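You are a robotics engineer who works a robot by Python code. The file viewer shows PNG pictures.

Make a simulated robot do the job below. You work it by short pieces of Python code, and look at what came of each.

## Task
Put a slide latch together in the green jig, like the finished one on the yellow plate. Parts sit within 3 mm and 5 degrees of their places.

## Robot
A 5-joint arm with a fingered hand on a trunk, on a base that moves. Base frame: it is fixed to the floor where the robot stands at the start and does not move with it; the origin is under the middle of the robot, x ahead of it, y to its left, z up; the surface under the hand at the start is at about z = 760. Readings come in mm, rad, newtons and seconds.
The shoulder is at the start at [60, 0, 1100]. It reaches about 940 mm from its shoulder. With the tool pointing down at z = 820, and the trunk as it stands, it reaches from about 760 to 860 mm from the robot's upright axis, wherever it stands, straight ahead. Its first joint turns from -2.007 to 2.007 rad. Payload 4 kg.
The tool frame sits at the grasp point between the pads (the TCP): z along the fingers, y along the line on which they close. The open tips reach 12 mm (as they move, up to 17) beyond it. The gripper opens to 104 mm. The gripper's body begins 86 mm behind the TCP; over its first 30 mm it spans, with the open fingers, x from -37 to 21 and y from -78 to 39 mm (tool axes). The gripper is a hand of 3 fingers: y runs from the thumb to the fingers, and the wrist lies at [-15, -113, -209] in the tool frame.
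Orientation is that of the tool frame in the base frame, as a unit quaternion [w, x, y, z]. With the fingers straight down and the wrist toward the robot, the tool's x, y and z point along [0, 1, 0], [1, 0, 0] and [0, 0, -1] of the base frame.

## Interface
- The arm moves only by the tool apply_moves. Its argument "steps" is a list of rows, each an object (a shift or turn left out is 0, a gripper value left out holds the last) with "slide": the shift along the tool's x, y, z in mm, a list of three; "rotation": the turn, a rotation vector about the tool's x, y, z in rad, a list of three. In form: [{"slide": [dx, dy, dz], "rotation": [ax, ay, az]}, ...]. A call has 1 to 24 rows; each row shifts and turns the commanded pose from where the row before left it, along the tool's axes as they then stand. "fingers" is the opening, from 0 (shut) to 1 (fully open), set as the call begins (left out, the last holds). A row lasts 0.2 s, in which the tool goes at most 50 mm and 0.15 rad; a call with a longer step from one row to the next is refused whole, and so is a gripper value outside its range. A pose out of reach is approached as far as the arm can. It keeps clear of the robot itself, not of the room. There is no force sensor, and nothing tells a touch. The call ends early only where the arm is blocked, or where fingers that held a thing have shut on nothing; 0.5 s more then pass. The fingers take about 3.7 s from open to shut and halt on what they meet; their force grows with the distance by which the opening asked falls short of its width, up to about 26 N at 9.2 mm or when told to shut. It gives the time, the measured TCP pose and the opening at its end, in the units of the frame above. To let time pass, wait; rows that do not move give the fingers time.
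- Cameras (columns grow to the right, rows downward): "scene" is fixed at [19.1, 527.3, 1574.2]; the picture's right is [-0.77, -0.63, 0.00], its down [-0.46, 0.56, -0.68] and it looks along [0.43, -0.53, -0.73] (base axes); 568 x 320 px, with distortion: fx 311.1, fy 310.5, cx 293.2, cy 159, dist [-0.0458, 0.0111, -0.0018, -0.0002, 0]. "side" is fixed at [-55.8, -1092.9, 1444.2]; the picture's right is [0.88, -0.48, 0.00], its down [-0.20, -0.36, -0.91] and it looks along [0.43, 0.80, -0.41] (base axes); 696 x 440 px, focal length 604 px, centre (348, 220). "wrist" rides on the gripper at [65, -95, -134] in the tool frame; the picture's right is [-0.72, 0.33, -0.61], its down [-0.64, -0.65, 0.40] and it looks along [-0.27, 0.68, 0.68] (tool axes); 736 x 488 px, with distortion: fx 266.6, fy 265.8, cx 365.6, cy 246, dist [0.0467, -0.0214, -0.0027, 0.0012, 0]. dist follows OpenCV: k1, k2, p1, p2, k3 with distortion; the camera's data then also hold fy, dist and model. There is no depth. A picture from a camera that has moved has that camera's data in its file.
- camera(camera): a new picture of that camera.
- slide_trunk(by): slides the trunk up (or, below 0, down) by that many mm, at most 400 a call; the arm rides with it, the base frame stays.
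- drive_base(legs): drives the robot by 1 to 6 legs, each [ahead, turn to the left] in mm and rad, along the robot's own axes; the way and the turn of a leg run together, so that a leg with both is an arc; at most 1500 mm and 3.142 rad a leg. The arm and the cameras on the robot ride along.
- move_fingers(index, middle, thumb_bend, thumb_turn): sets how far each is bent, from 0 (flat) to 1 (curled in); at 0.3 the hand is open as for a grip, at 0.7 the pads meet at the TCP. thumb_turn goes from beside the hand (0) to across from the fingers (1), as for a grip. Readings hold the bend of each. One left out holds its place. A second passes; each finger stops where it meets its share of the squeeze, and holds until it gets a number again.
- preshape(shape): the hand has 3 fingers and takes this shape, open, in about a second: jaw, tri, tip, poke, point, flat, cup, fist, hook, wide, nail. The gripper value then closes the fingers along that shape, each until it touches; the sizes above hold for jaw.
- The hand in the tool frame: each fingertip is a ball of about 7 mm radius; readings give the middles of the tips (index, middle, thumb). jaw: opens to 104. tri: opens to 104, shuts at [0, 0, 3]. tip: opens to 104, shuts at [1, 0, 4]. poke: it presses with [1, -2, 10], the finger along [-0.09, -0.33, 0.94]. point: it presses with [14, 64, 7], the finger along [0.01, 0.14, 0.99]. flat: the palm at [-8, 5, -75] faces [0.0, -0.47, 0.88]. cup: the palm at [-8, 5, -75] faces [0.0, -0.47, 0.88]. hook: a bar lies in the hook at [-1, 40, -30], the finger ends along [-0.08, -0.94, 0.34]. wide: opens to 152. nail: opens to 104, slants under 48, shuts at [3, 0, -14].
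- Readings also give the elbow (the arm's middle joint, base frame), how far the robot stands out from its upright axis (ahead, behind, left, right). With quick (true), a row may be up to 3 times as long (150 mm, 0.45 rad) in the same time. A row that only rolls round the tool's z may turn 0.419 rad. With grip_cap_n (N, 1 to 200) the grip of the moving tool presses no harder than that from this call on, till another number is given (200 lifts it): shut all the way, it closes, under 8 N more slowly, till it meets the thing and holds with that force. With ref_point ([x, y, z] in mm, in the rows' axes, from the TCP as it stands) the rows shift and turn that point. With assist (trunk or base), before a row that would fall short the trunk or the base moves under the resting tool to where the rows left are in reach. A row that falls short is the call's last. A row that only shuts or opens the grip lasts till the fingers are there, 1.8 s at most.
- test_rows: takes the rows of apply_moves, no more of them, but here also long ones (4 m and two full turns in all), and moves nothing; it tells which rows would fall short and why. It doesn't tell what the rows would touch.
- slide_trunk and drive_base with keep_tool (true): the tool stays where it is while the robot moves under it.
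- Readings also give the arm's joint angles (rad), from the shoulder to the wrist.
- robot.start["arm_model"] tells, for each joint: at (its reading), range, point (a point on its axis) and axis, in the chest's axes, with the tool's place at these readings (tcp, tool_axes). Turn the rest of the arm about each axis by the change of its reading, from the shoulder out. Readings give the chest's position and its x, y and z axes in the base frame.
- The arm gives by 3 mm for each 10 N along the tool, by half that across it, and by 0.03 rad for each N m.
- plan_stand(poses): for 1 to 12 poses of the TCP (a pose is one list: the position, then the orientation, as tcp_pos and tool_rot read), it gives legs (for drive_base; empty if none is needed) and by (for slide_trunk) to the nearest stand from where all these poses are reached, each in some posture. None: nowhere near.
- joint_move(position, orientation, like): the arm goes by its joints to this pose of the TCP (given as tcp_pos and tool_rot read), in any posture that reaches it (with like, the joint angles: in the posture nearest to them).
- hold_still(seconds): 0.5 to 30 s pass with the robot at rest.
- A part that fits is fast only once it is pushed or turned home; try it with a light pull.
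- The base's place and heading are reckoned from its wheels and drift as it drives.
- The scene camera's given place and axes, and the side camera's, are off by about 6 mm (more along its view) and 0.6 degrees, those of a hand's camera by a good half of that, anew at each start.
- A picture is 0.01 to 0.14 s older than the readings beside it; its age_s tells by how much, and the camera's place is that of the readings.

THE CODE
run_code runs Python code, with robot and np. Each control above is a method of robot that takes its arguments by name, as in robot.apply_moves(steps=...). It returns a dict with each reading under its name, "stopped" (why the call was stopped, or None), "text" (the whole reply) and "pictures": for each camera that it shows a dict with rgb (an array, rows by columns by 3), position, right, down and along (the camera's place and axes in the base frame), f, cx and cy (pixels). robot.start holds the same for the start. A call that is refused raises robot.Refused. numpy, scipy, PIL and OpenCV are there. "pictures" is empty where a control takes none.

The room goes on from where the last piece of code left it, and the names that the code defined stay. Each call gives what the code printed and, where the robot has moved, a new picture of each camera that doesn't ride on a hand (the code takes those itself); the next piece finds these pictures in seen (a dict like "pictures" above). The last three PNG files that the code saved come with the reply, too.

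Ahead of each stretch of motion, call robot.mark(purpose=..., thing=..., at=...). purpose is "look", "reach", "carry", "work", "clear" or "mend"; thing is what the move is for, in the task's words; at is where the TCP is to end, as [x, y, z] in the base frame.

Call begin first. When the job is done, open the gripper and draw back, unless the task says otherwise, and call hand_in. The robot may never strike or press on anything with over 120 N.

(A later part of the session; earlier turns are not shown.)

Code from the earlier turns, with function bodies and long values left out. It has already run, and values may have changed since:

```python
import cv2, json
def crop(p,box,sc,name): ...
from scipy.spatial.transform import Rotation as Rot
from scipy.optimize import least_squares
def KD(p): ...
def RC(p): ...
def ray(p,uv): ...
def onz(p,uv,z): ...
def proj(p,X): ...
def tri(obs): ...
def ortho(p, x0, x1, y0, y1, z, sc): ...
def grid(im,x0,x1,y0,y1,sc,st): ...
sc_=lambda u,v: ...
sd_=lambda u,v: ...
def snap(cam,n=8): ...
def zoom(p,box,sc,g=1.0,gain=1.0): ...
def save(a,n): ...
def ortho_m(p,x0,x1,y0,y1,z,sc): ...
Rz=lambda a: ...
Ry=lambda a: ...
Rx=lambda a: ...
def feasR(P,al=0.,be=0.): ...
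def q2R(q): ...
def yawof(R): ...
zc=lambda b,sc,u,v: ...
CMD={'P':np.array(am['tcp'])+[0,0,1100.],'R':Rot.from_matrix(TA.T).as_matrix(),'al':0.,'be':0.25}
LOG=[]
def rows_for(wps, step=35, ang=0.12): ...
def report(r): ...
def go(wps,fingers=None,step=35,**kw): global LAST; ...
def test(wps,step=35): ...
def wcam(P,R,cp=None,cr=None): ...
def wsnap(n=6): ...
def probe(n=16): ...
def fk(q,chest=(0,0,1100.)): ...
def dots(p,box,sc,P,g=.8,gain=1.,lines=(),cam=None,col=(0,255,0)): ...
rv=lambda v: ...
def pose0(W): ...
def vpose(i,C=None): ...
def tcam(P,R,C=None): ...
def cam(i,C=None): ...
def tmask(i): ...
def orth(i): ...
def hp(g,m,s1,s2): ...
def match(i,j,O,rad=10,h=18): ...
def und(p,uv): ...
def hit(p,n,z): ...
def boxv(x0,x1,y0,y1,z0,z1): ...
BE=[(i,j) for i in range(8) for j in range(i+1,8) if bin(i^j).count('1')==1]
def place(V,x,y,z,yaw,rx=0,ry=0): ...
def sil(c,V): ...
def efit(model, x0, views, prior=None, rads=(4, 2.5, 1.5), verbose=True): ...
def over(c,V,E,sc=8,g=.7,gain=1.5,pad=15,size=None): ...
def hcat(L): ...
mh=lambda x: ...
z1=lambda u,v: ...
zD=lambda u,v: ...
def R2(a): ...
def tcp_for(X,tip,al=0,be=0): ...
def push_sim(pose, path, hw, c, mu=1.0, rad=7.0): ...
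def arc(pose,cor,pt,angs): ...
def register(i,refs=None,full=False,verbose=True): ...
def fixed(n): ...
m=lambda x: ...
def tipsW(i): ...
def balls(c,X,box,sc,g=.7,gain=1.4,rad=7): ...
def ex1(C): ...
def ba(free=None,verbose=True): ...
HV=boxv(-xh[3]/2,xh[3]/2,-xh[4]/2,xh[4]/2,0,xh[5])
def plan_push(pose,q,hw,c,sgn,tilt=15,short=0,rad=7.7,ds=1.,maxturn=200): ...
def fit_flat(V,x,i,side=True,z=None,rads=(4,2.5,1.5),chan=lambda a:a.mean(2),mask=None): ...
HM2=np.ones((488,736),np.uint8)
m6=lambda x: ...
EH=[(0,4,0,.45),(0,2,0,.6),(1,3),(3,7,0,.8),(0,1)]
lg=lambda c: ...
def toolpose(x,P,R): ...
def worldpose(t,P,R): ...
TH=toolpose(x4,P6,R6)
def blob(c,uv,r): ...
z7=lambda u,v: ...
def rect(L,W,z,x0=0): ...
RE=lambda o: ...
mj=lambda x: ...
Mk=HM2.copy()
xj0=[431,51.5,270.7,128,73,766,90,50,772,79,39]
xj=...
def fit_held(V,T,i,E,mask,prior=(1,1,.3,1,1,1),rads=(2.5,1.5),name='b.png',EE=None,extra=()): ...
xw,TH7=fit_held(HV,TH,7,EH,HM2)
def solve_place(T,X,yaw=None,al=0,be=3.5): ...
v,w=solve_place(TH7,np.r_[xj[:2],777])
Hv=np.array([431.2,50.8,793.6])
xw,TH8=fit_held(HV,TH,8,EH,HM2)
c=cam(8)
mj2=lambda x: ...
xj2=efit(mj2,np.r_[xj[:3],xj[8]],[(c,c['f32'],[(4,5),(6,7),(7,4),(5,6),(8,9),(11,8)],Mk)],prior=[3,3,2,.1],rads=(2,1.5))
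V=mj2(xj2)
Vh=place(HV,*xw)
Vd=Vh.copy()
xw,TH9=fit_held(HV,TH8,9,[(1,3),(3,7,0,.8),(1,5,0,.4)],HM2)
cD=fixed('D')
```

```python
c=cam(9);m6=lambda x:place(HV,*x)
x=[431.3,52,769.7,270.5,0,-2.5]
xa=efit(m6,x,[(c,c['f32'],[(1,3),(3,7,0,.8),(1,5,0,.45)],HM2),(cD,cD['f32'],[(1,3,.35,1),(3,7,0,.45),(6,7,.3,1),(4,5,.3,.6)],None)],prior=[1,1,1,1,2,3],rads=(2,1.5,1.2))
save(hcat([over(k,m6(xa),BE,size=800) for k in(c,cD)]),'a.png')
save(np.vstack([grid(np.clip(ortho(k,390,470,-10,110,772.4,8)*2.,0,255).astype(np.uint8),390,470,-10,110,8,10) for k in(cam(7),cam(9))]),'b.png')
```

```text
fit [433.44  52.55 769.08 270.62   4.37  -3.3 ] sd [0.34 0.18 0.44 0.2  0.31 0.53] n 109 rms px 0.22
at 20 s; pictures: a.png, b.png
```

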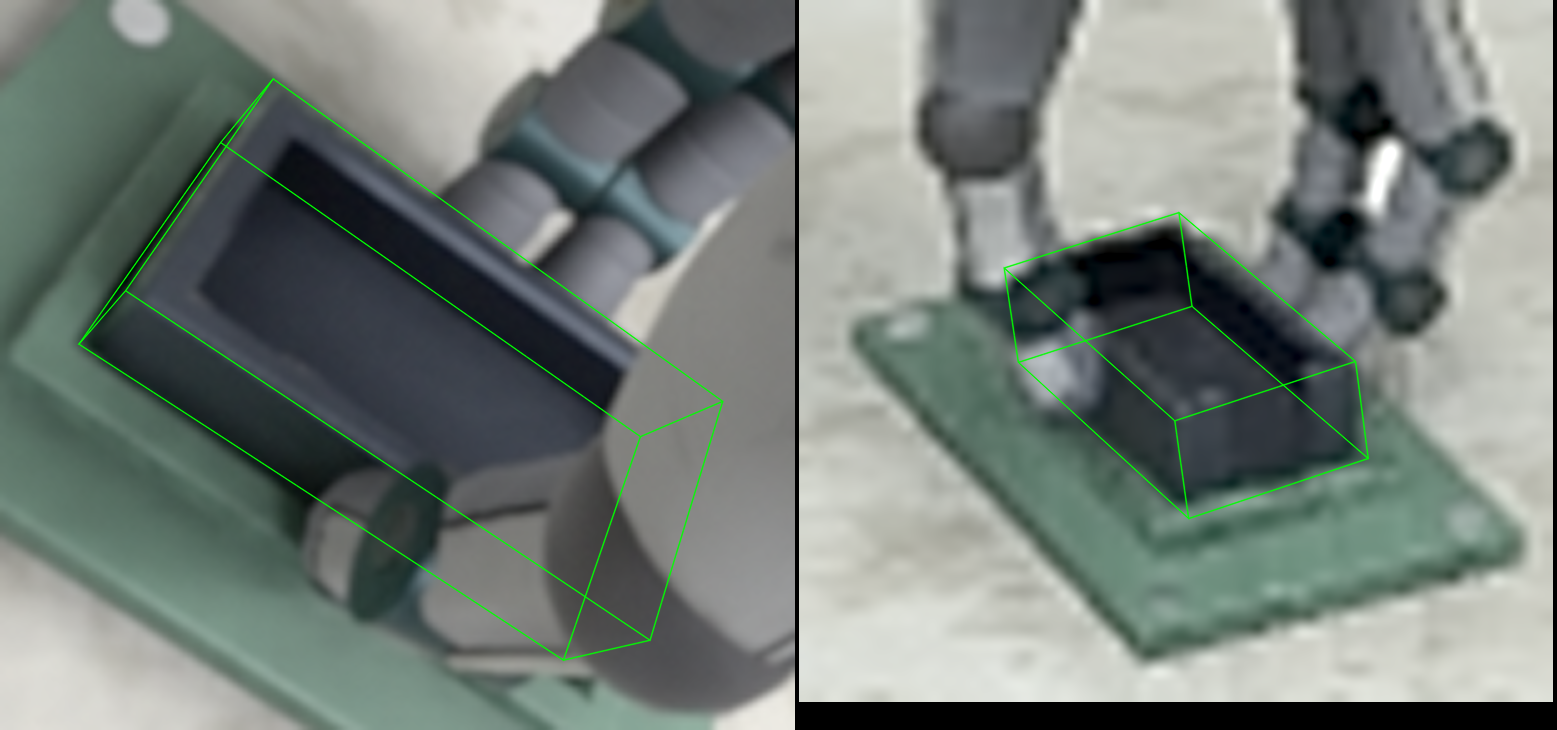

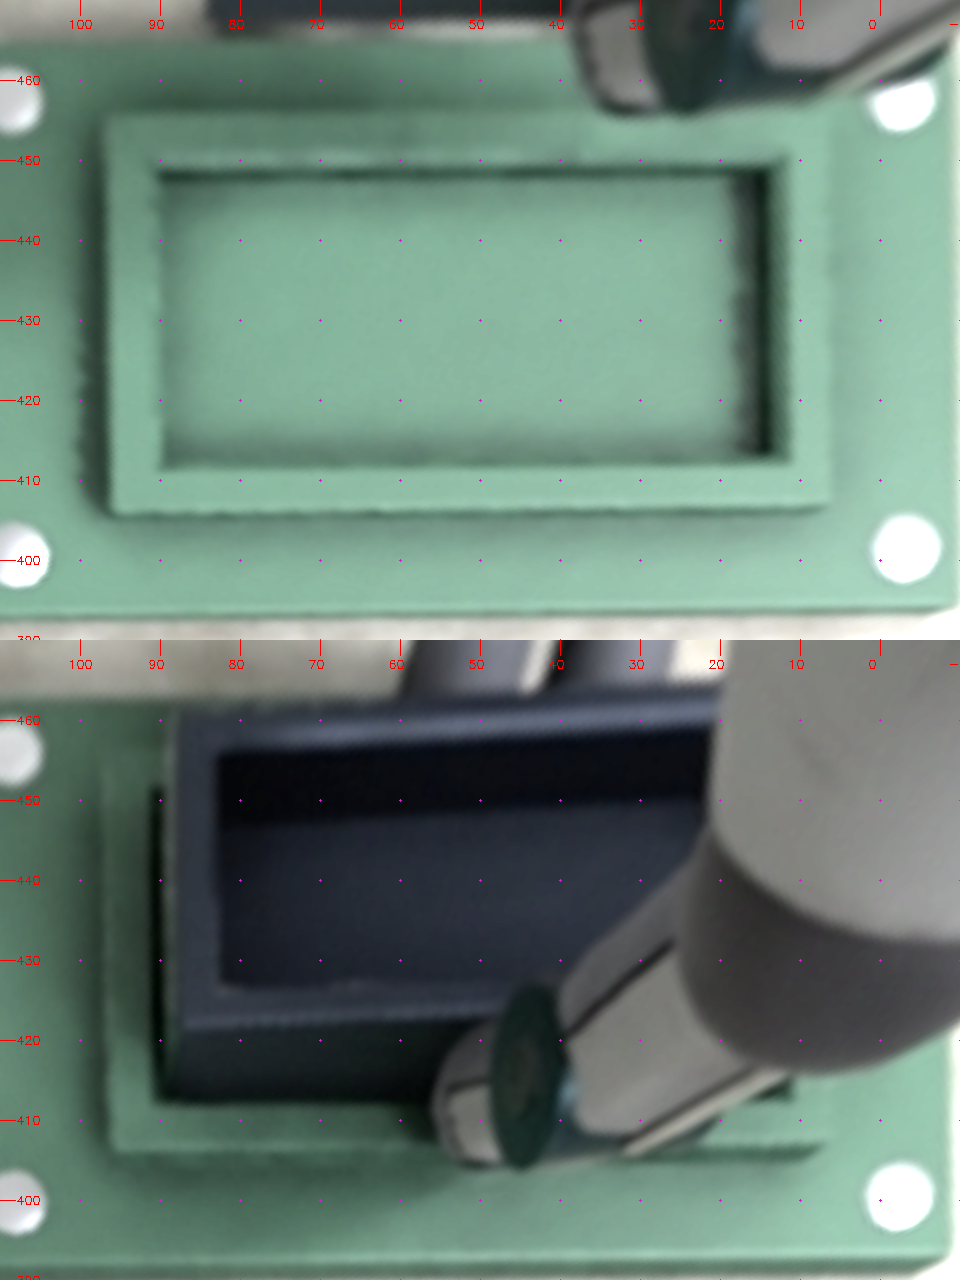

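```python
r=go([(CMD['P']+[-.5,1.1,0.3],)],step=4)
W=wsnap();register(10)
cD=fixed('D');c=cam(10)
save(hcat([zoom(cam(10),(235,200,420,380),5,.7,1.5),over(cD,place(HV,431.2,51.5,766.3,270.5),BE,size=700)]),'a.png')
save(np.vstack([grid(np.clip(ortho(k,390,470,-10,110,772.4,8)*2.,0,255).astype(np.uint8),390,470,-10,110,8,10) for k in(cam(9),cam(10))]),'b.png')
```

```text
t 20.6 cmd [430.4  51.6 784.1] meas [431.2  51.3 786.4] d [ 0.8 -0.3  2.3] drot mrad [-4.6  -0.26  3.58] gap 30.0 tips [[6.5, 20.9, 3.9], [-11.1, 21.0, 3.9], [-0.5, -24.5, 3.3]] bend [0.59, 0.6, 0.57, 1.0] stop None chest [0.2, 0.6, 1100.1]
wrist view 10
{('S', 10): (72, 0.26), ('D', 10): (49, 0.38), (1, 10): (53, 0.21), (2, 10): (49, 0.24), (3, 10): (61, 0.24), (4, 10): (76, 0.16), (5, 10): (60, 0.24), (6, 10): (58, 0.21), (7, 10): (234, 0.11), (8, 10): (272, 0.1), (9, 10): (277, 0.06)}
10 dev [ 0.44 -0.12  0.19  0.45  0.36 -0.74] vs cmd [ 2.2  -0.98  2.43] [-3.59 -0.11  2.5 ]
at 21 s; pictures: scene, side, a.png, b.png
```

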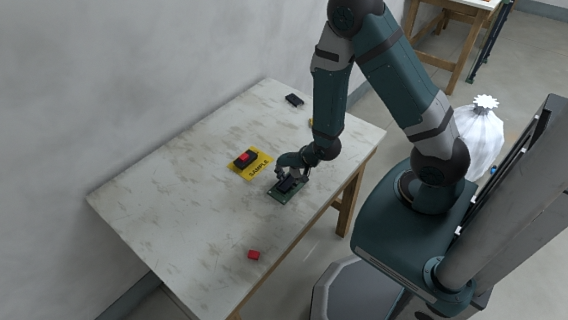

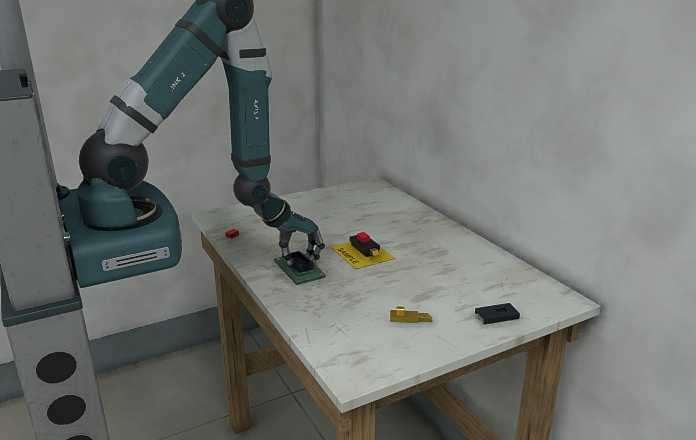

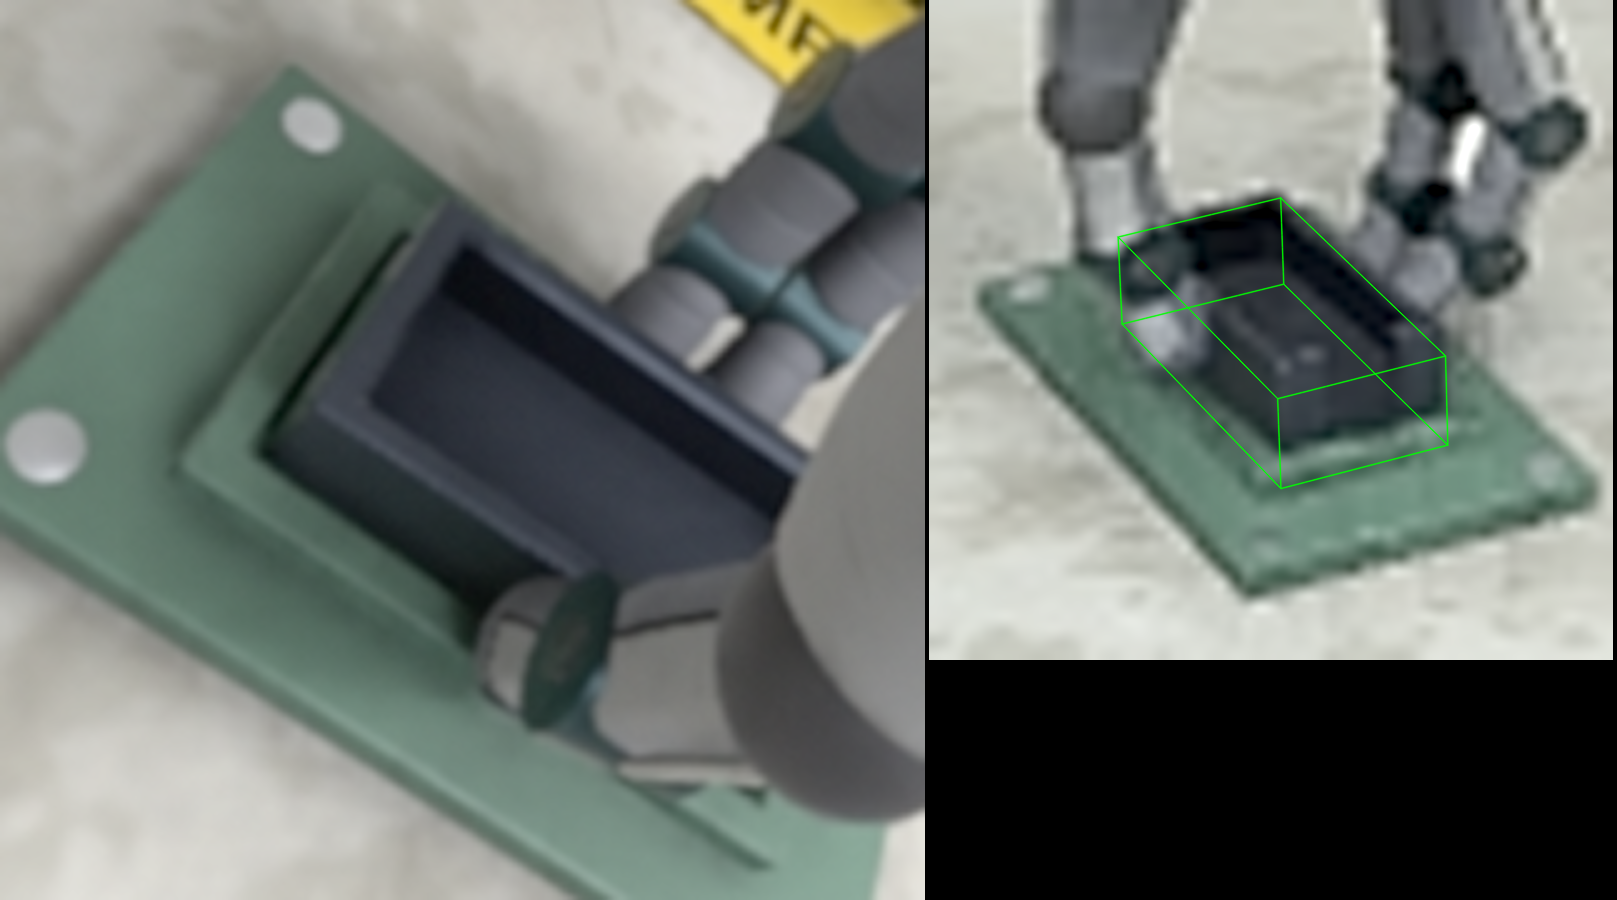

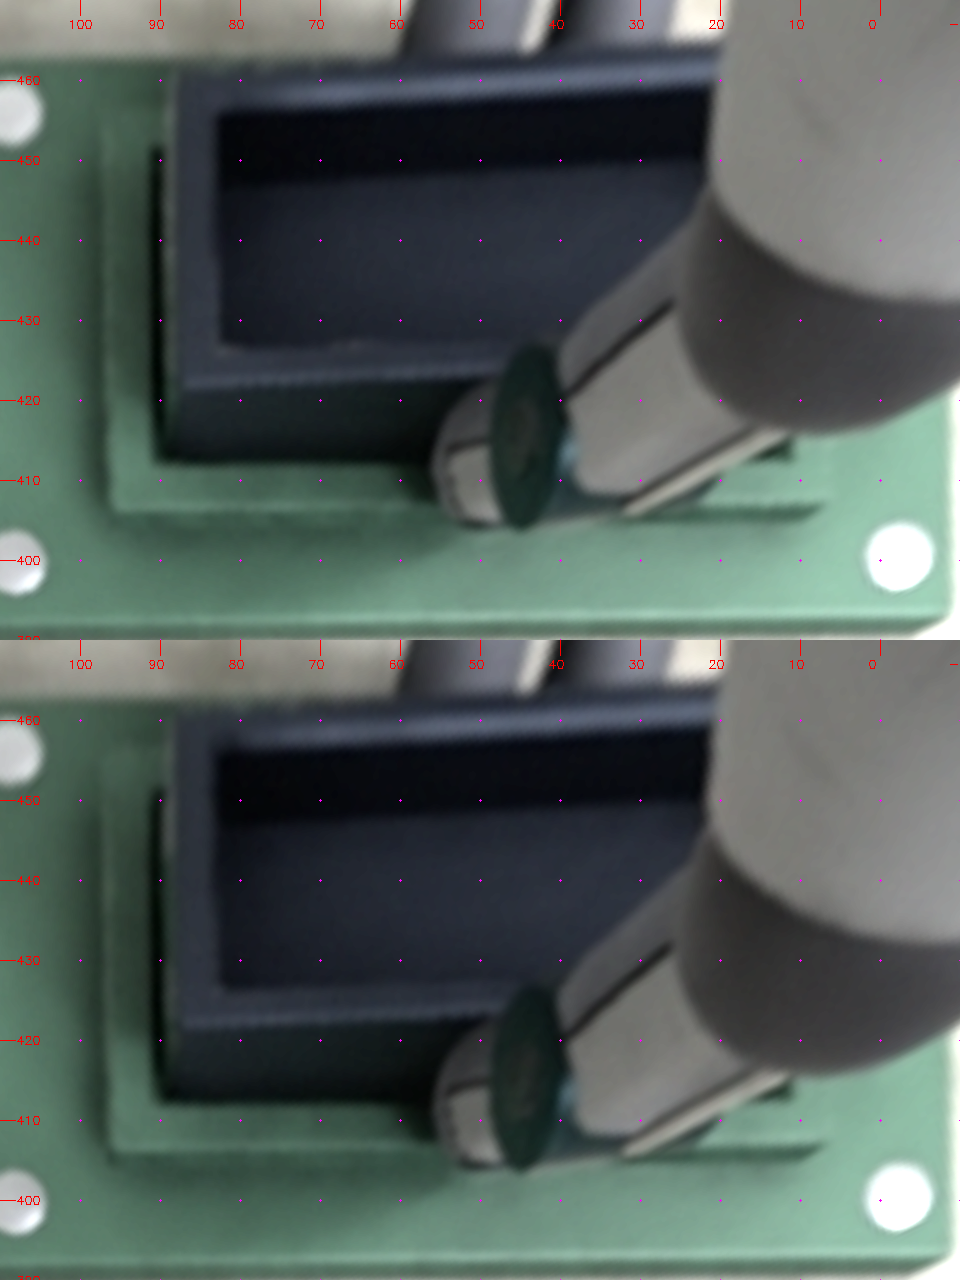

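```python
save(hcat([zoom(cam(i),(275,230,405,370),4.5,.6,2) for i in(8,9,10)]),'a.png')
cD=fixed('D');cS=fixed('S')
def lines(V,E):return [(V[e[0]],V[e[1]]) for e in E]
Vj=mj(xj);box=(280,243,325,283)
Va=place(HV,431.5,51.3,769,270.5,0,-4.5)
save(np.vstack([hcat([zoom(cD,box,16,.6,2.2),dots(cD,box,16,[],.6,2.2,lines(Va,BE)+lines(Vj,RE(4)))]),hcat([zoom(cam('D'),box,16,.6,2.2),dots(cam('D'),box,16,[],.6,2.2,lines(Vj,RE(4)+RE(8)+RE(0)))])]),'b.png')
box=(268,165,308,205)
save(hcat([zoom(cS,box,18,.6,2.2),dots(cS,box,18,[],.6,2.2,lines(Va,BE)+lines(Vj,RE(4)))]),'c.png')
print(cam(10)['position'],tipsW(10))
```

```text
[338.89 104.77 917.  ] [[453.48  57.46 783.11]
 [453.68  39.89 782.03]
 [408.12  50.2  783.12]]
at 21 s; pictures: a.png, b.png, c.png
```

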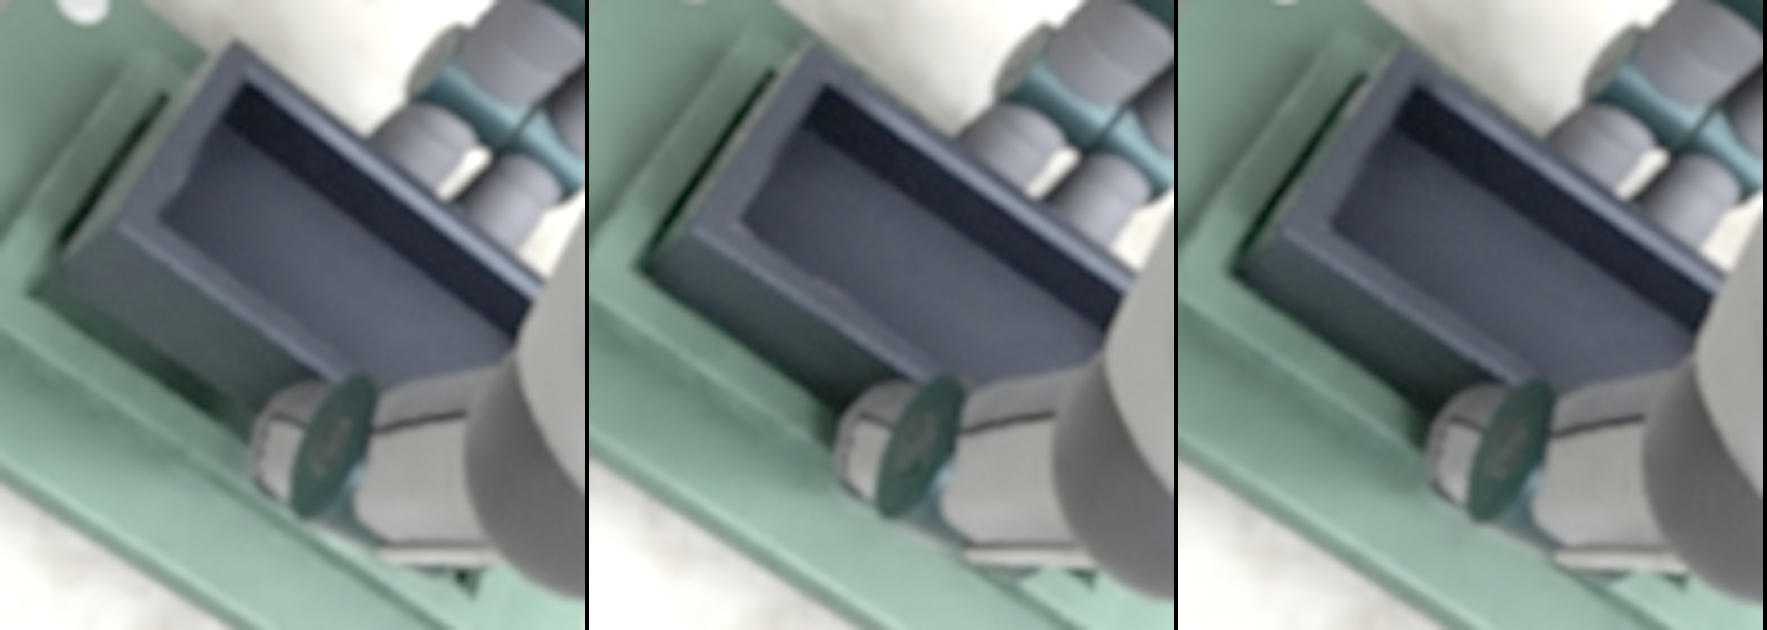

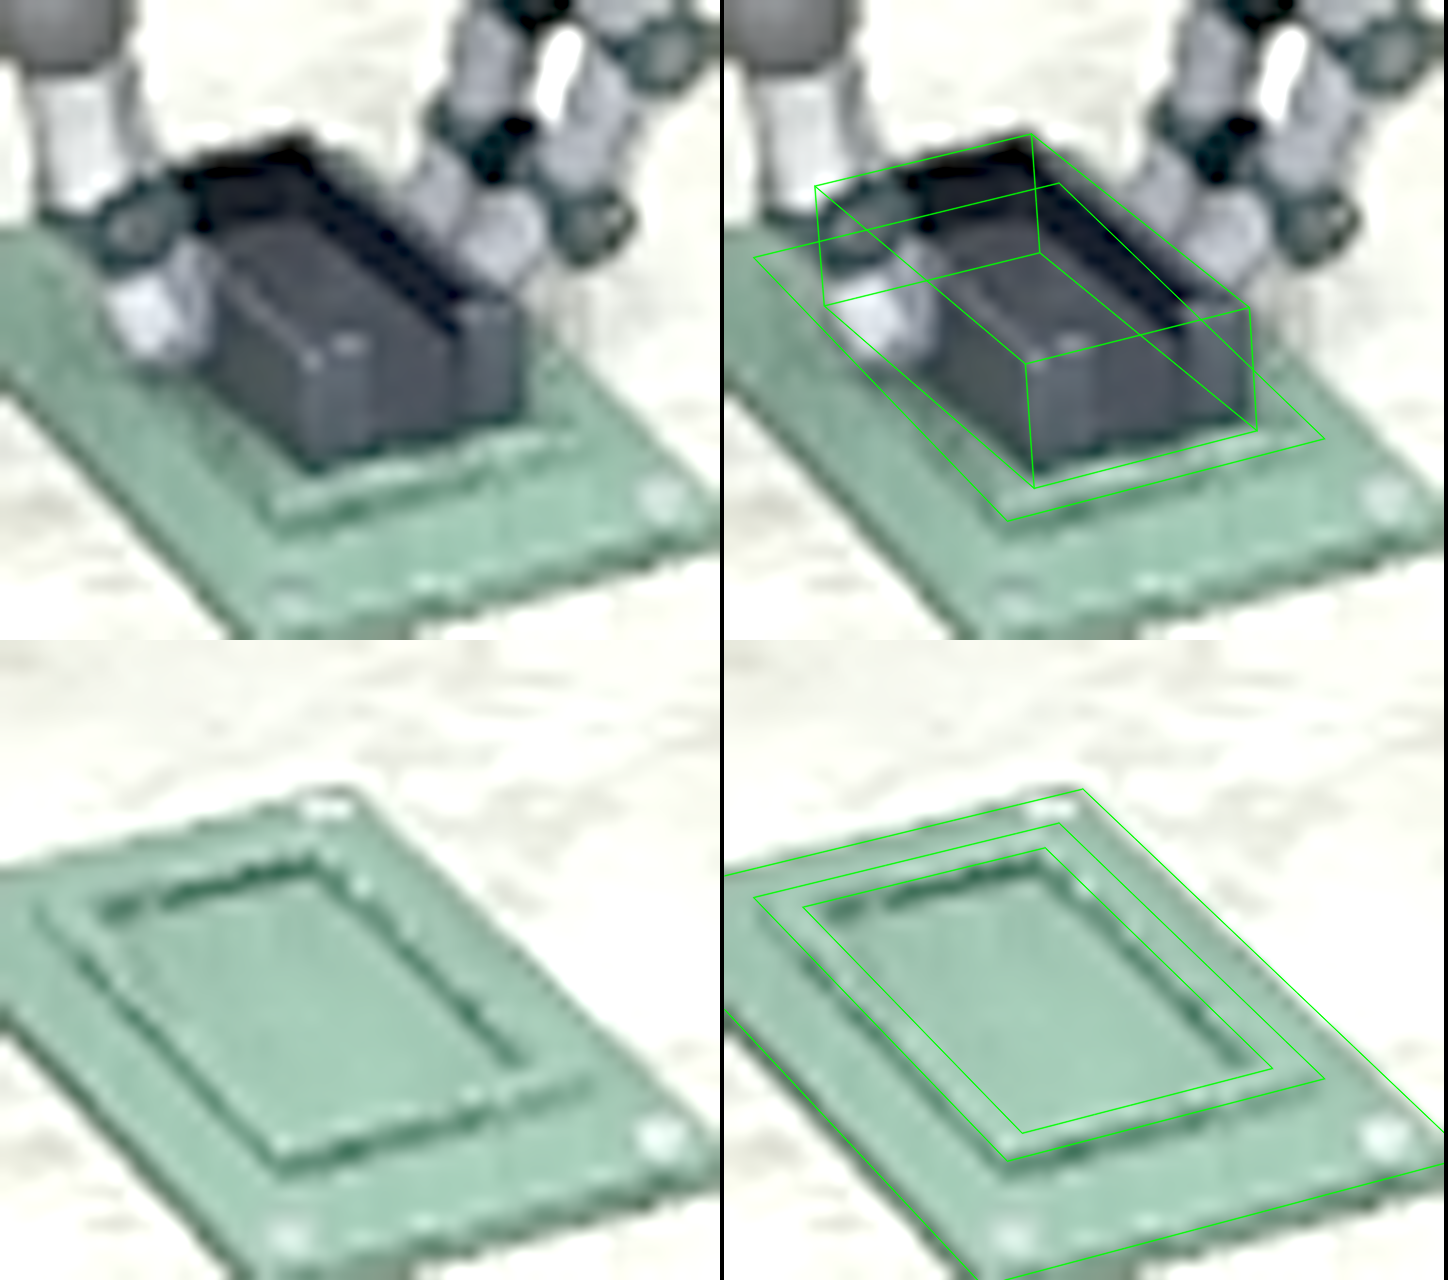

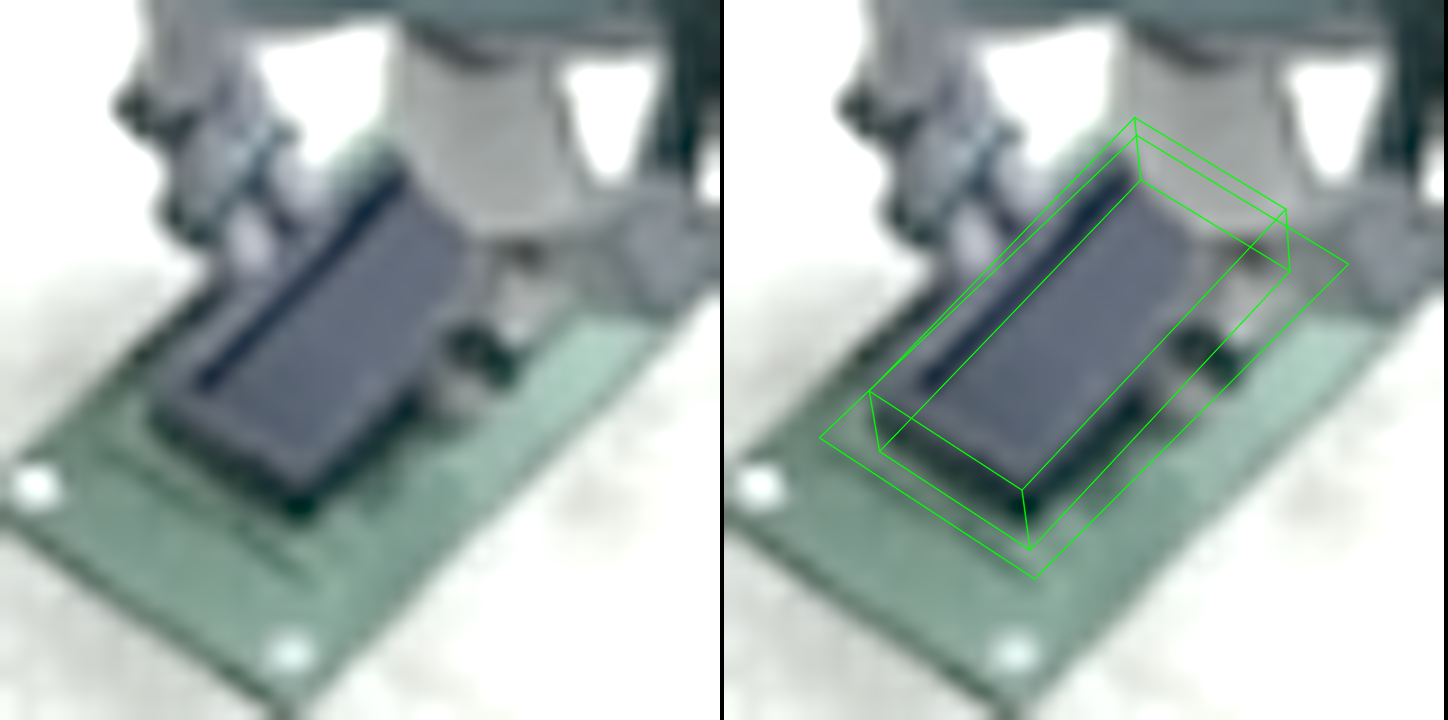

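```python
p=CMD['P']
r=go([(p+[-.6,0,1.7],),(p+[-1.3,0,1.7],),(p+[-1.3,0,0.2],)],step=4)
W=wsnap();register(11)
cD=fixed('D');c=cam(11);box=(280,243,325,283)
save(hcat([zoom(c,(235,200,420,380),4,.7,1.5),dots(cD,box,16,[],.6,2.2,lines(place(HV,431.2,51.5,766.3,270.5),BE))]),'a.png')
```

```text
t 21.2 cmd [429.1  51.6 784.3] meas [430.6  50.9 785.8] d [ 1.5 -0.7  1.5] drot mrad [-7.4  -0.31  2.4 ] gap 30.0 tips [[6.5, 20.9, 3.9], [-11.1, 21.0, 3.9], [-0.5, -24.5, 3.3]] bend [0.59, 0.59, 0.57, 1.0] stop None chest [0.6, 0.8, 1100.0]
wrist view 11
{('S', 11): (74, 0.29), ('D', 11): (49, 0.35), (1, 11): (55, 0.26), (2, 11): (51, 0.26), (3, 11): (66, 0.22), (4, 11): (79, 0.18), (5, 11): (65, 0.24), (6, 11): (63, 0.23), (7, 11): (236, 0.11), (8, 11): (276, 0.09), (9, 11): (277, 0.07), (10, 11): (275, 0.08)}
11 dev [ 0.69 -0.08 -0.11  1.35 -0.01  0.12] vs cmd [ 2.57 -0.97  2.26] [-7.45  0.11  2.72]
at 21 s; pictures: scene, side, a.png
```

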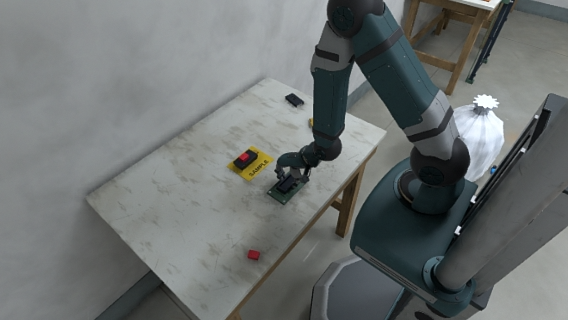

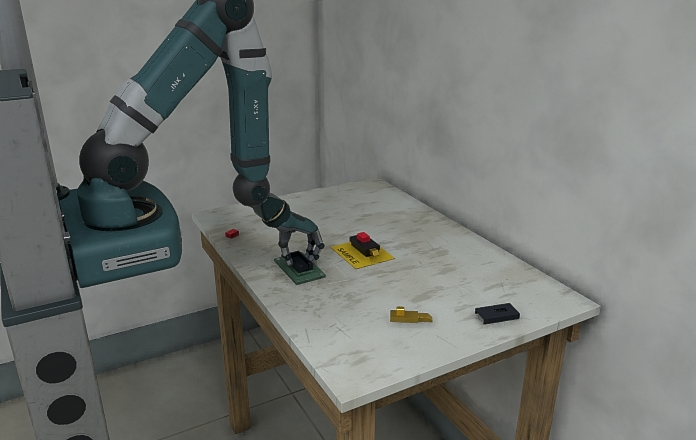

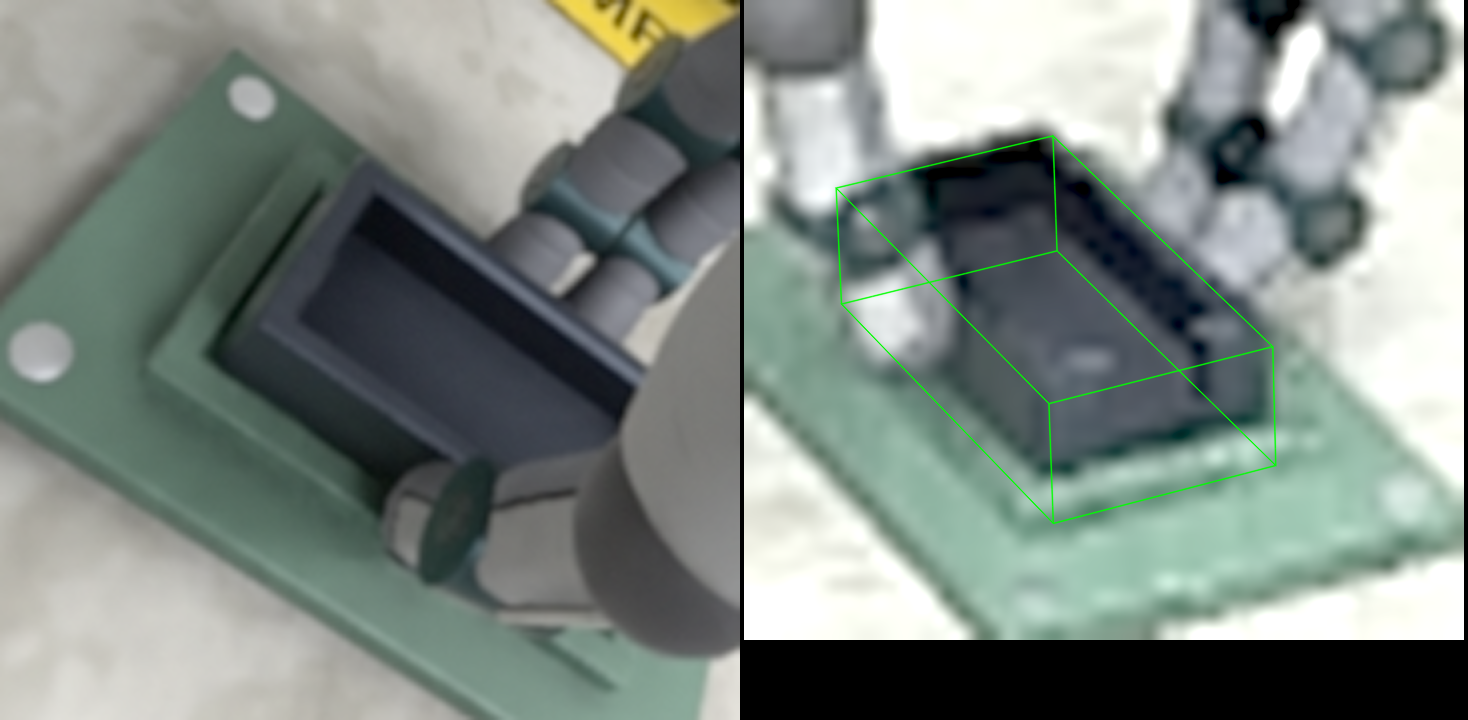

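```python
save(hcat([zoom(cam(i),(275,230,405,370),4.5,.6,2) for i in(8,10,11)]),'a.png')
save(np.vstack([grid(np.clip(ortho(k,390,470,-10,110,772.4,8)*2.,0,255).astype(np.uint8),390,470,-10,110,8,10) for k in(cam(10),cam(11))]),'b.png')
box=(280,243,325,283)
Va=place(HV,431.0,51.3,768.5,270.5,0,-2)
save(hcat([zoom(cD,box,16,.6,2.2),dots(cD,box,16,[],.6,2.2,lines(Va,BE))]),'c.png')
for l in LOG[-5:]:print(l[0]['P'],l[1]['joint angles'],fk(l[1]['joint angles'])[0],l[1]['elbow'])
def ik(P,R):
    f=lambda v:(lambda p,r:np.r_[p-P,Rot.from_matrix(R.T@r).as_rotvec()*200])(*fk([v[0],v[1],0,v[2],0,v[3],v[4]]))
    return least_squares(f,[0,.6,1.8,0,0]).x
for l in LOG:print((np.array(l[1]['joint angles'])[[0,1,3,5,6]]-ik(l[0]['P'],l[0]['R']))*1000)
```

```text
[460.  52. 838.] [-0.082, 0.463, 0.0, 2.491, 0.0, -0.457, 0.099] [459.53  51.39 837.18] [246.1, 16.2, 1389.2]
[431.2  50.8 793.6] [-0.086, 0.611, 0.0, 2.538, 0.0, -0.654, 0.103] [432.07  50.77 793.6 ] [283.5, 18.7, 1356.1]
[430.9  50.5 783.8] [-0.084, 0.642, 0.0, 2.532, 0.0, -0.682, 0.099] [431.7   49.85 786.04] [293.5, 20.5, 1350.6]
[430.4  51.6 784.1] [-0.086, 0.642, 0.0, 2.532, 0.0, -0.684, 0.101] [432.04  50.7  786.29] [293.5, 20.5, 1350.6]
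[429.1  51.6 784.3] [-0.086, 0.642, 0.0, 2.538, 0.0, -0.695, 0.101] [430.95  50.61 786.72] [291.0, 20.1, 1349.0]
[-2.25  1.48 -1.01 -1.3   2.03]
[ 1.43 -3.33  6.5  -3.   -1.98]
[ 1.09 -1.56  3.57 -3.36 -0.25]
[ 0.19 -2.13  3.16 -2.38  3.75]
[-0.03  3.21 -6.28  5.71 -0.25]
[-0.03  3.21 -6.28  3.71 -0.25]
[-0.03  3.21 -6.28  3.71 -0.25]
[ 0.36  1.23 -4.49  3.91 -2.25]
[ 0.36  1.23 -4.49  3.91 -2.25]
[ 1.23  1.65 -1.    2.99 -2.23]
[ 0.43 -0.21 -3.23  5.09  1.77]
[ 1.7  -8.25  1.17  5.72 -2.23]
[ 2.75 -6.96 -0.19  3.79 -0.23]
[ 3.06 -5.83  1.85 -4.37 -0.23]
at 21 s; pictures: a.png, b.png, c.png
```

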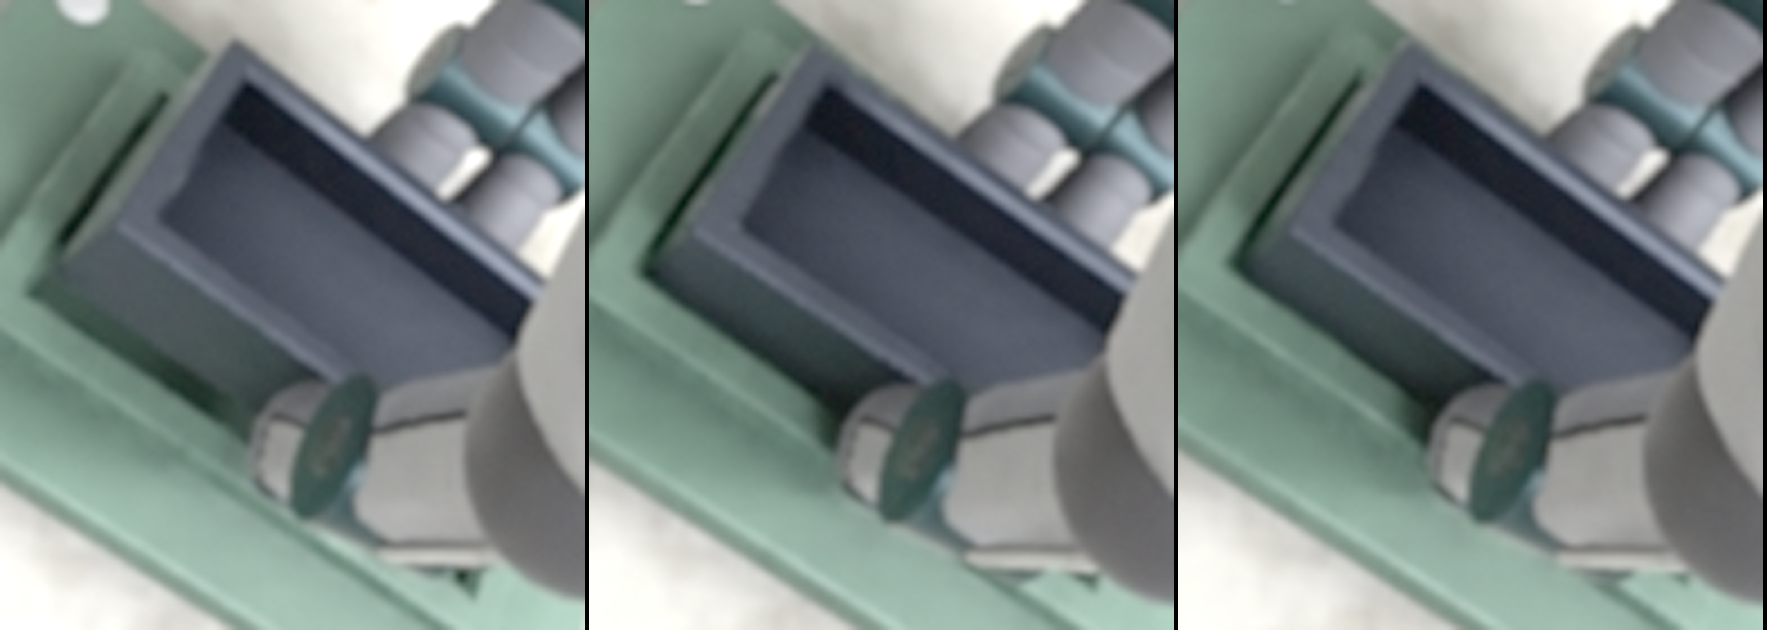

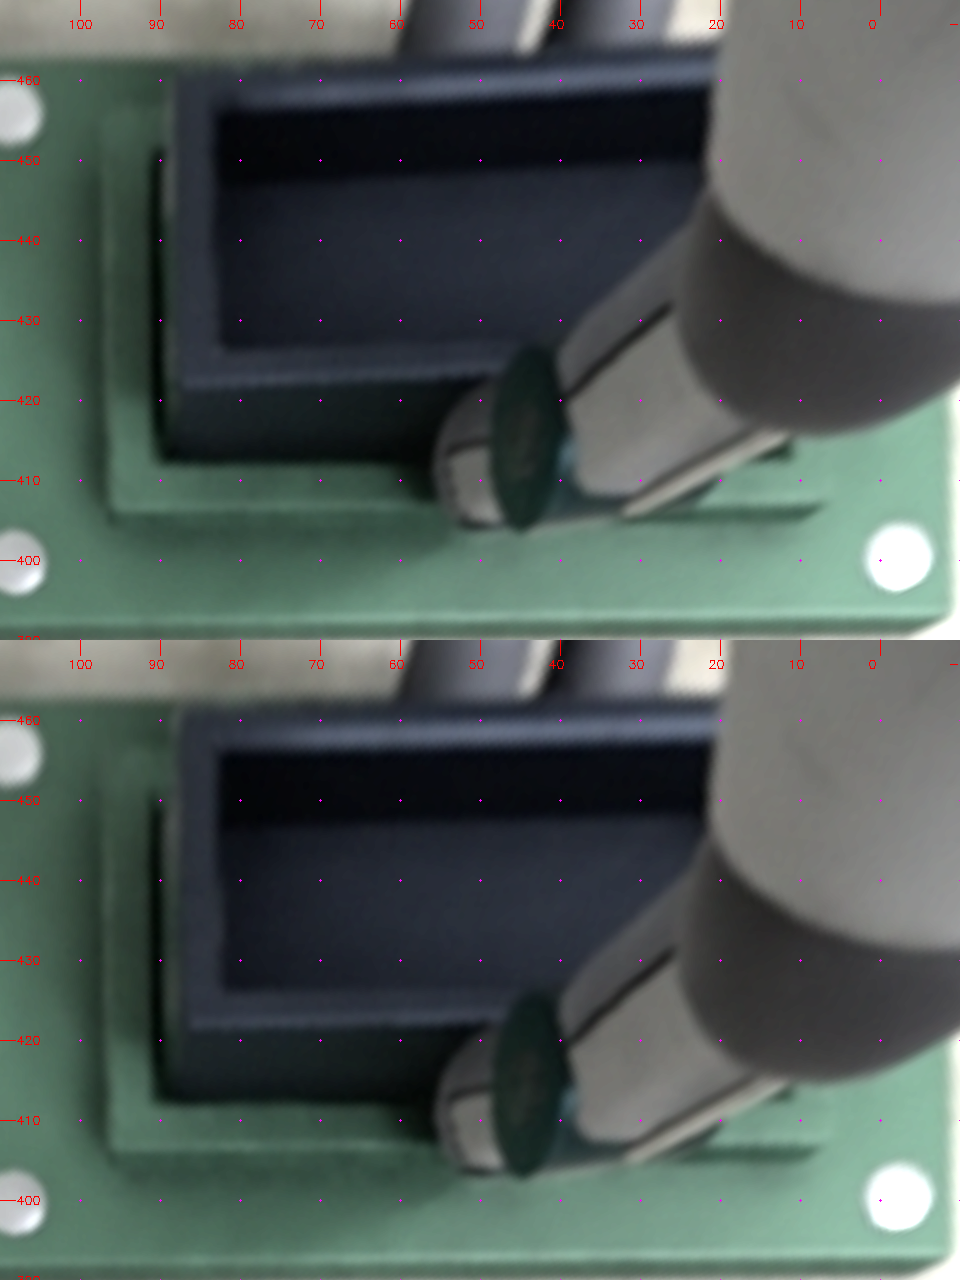

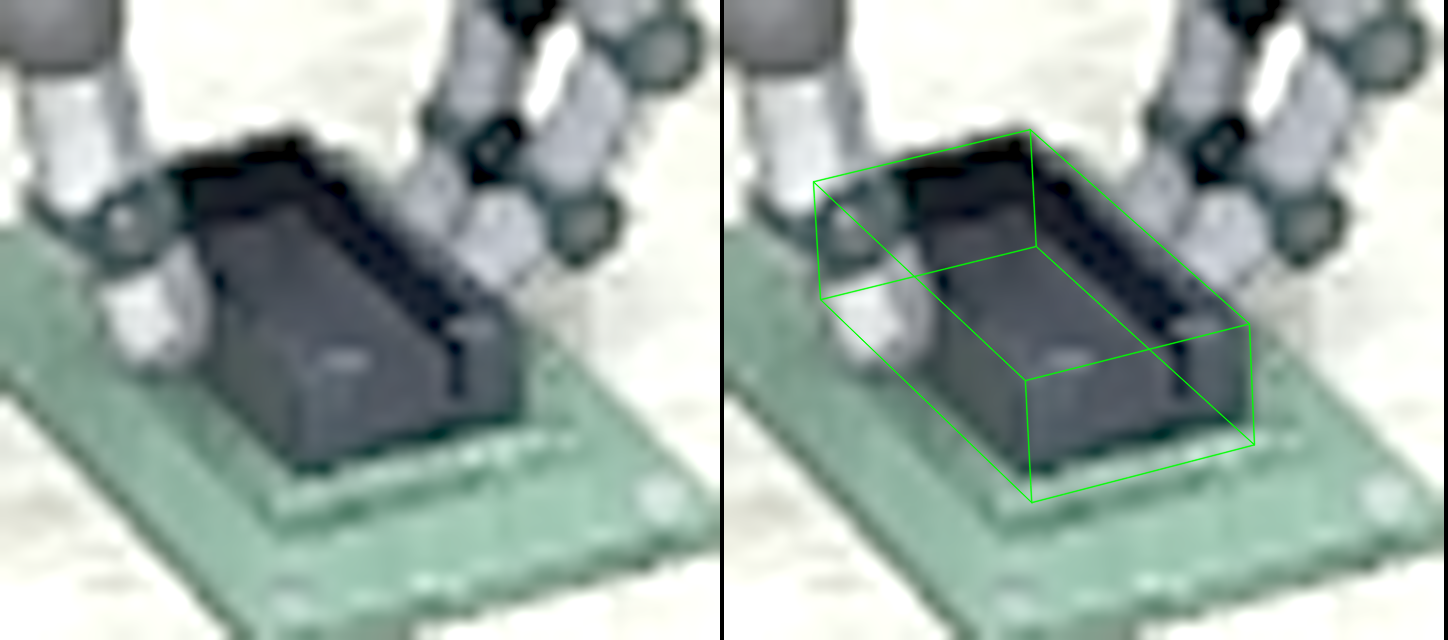

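```python
robot.mark(purpose='clear',thing='latch housing',at=[432,48,825])
p=CMD['P']
r=go([(p,)],fingers=0.46)
r=go([(p+[0,0,14],),(p+[2,-3,42],)],fingers=0.8,step=28)
W=wsnap();register(12)
cD=fixed('D');c=cam(12);box=(280,243,325,283)
save(hcat([dots(c,(215,220,420,400),5,[],.7,1.5,lines(place(HV,431.2,51.5,766.3,270.5),BE)),dots(cD,box,16,[],.6,2.2,lines(place(HV,431.2,51.5,766.3,270.5),BE))]),'a.png')
```

```text
t 22.4 cmd [429.1  51.6 784.3] meas [428.8  51.3 782.7] d [-0.3 -0.3 -1.6] drot mrad [-0.34  1.13  2.61] gap 49.5 tips [[6.0, 31.9, 4.3], [-11.1, 33.8, 3.2], [-0.2, -32.5, 2.9]] bend [0.51, 0.5, 0.51, 1.0] stop None chest [0.5, 0.6, 1100.0]
t 23.3 cmd [431.1  48.6 826.3] meas [431.3  50.7 819.8] d [ 0.2  2.1 -6.5] drot mrad [-2.64 -1.7  -5.93] gap 83.6 tips [[7.2, 48.3, 4.4], [-11.5, 48.2, 4.3], [0.3, -48.5, 2.5]] bend [0.38, 0.38, 0.38, 0.99] stop None chest [0.5, 0.6, 1100.0]
wrist view 12
{('S', 12): (96, 0.27), ('D', 12): (70, 0.34), (1, 12): (58, 0.14), (2, 12): (54, 0.18), (3, 12): (66, 0.2), (4, 12): (87, 0.14), (5, 12): (66, 0.23), (6, 12): (61, 0.18), (7, 12): (291, 0.12), (8, 12): (278, 0.11), (9, 12): (263, 0.1), (10, 12): (261, 0.11), (11, 12): (262, 0.11)}
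12 dev [ 0.79 -0.74 -0.15 -0.51 -0.05  0.51] vs cmd [ 2.15  0.56 -7.  ] [-2.33 -1.7  -3.7 ]
at 23 s; pictures: scene, side, a.png
```

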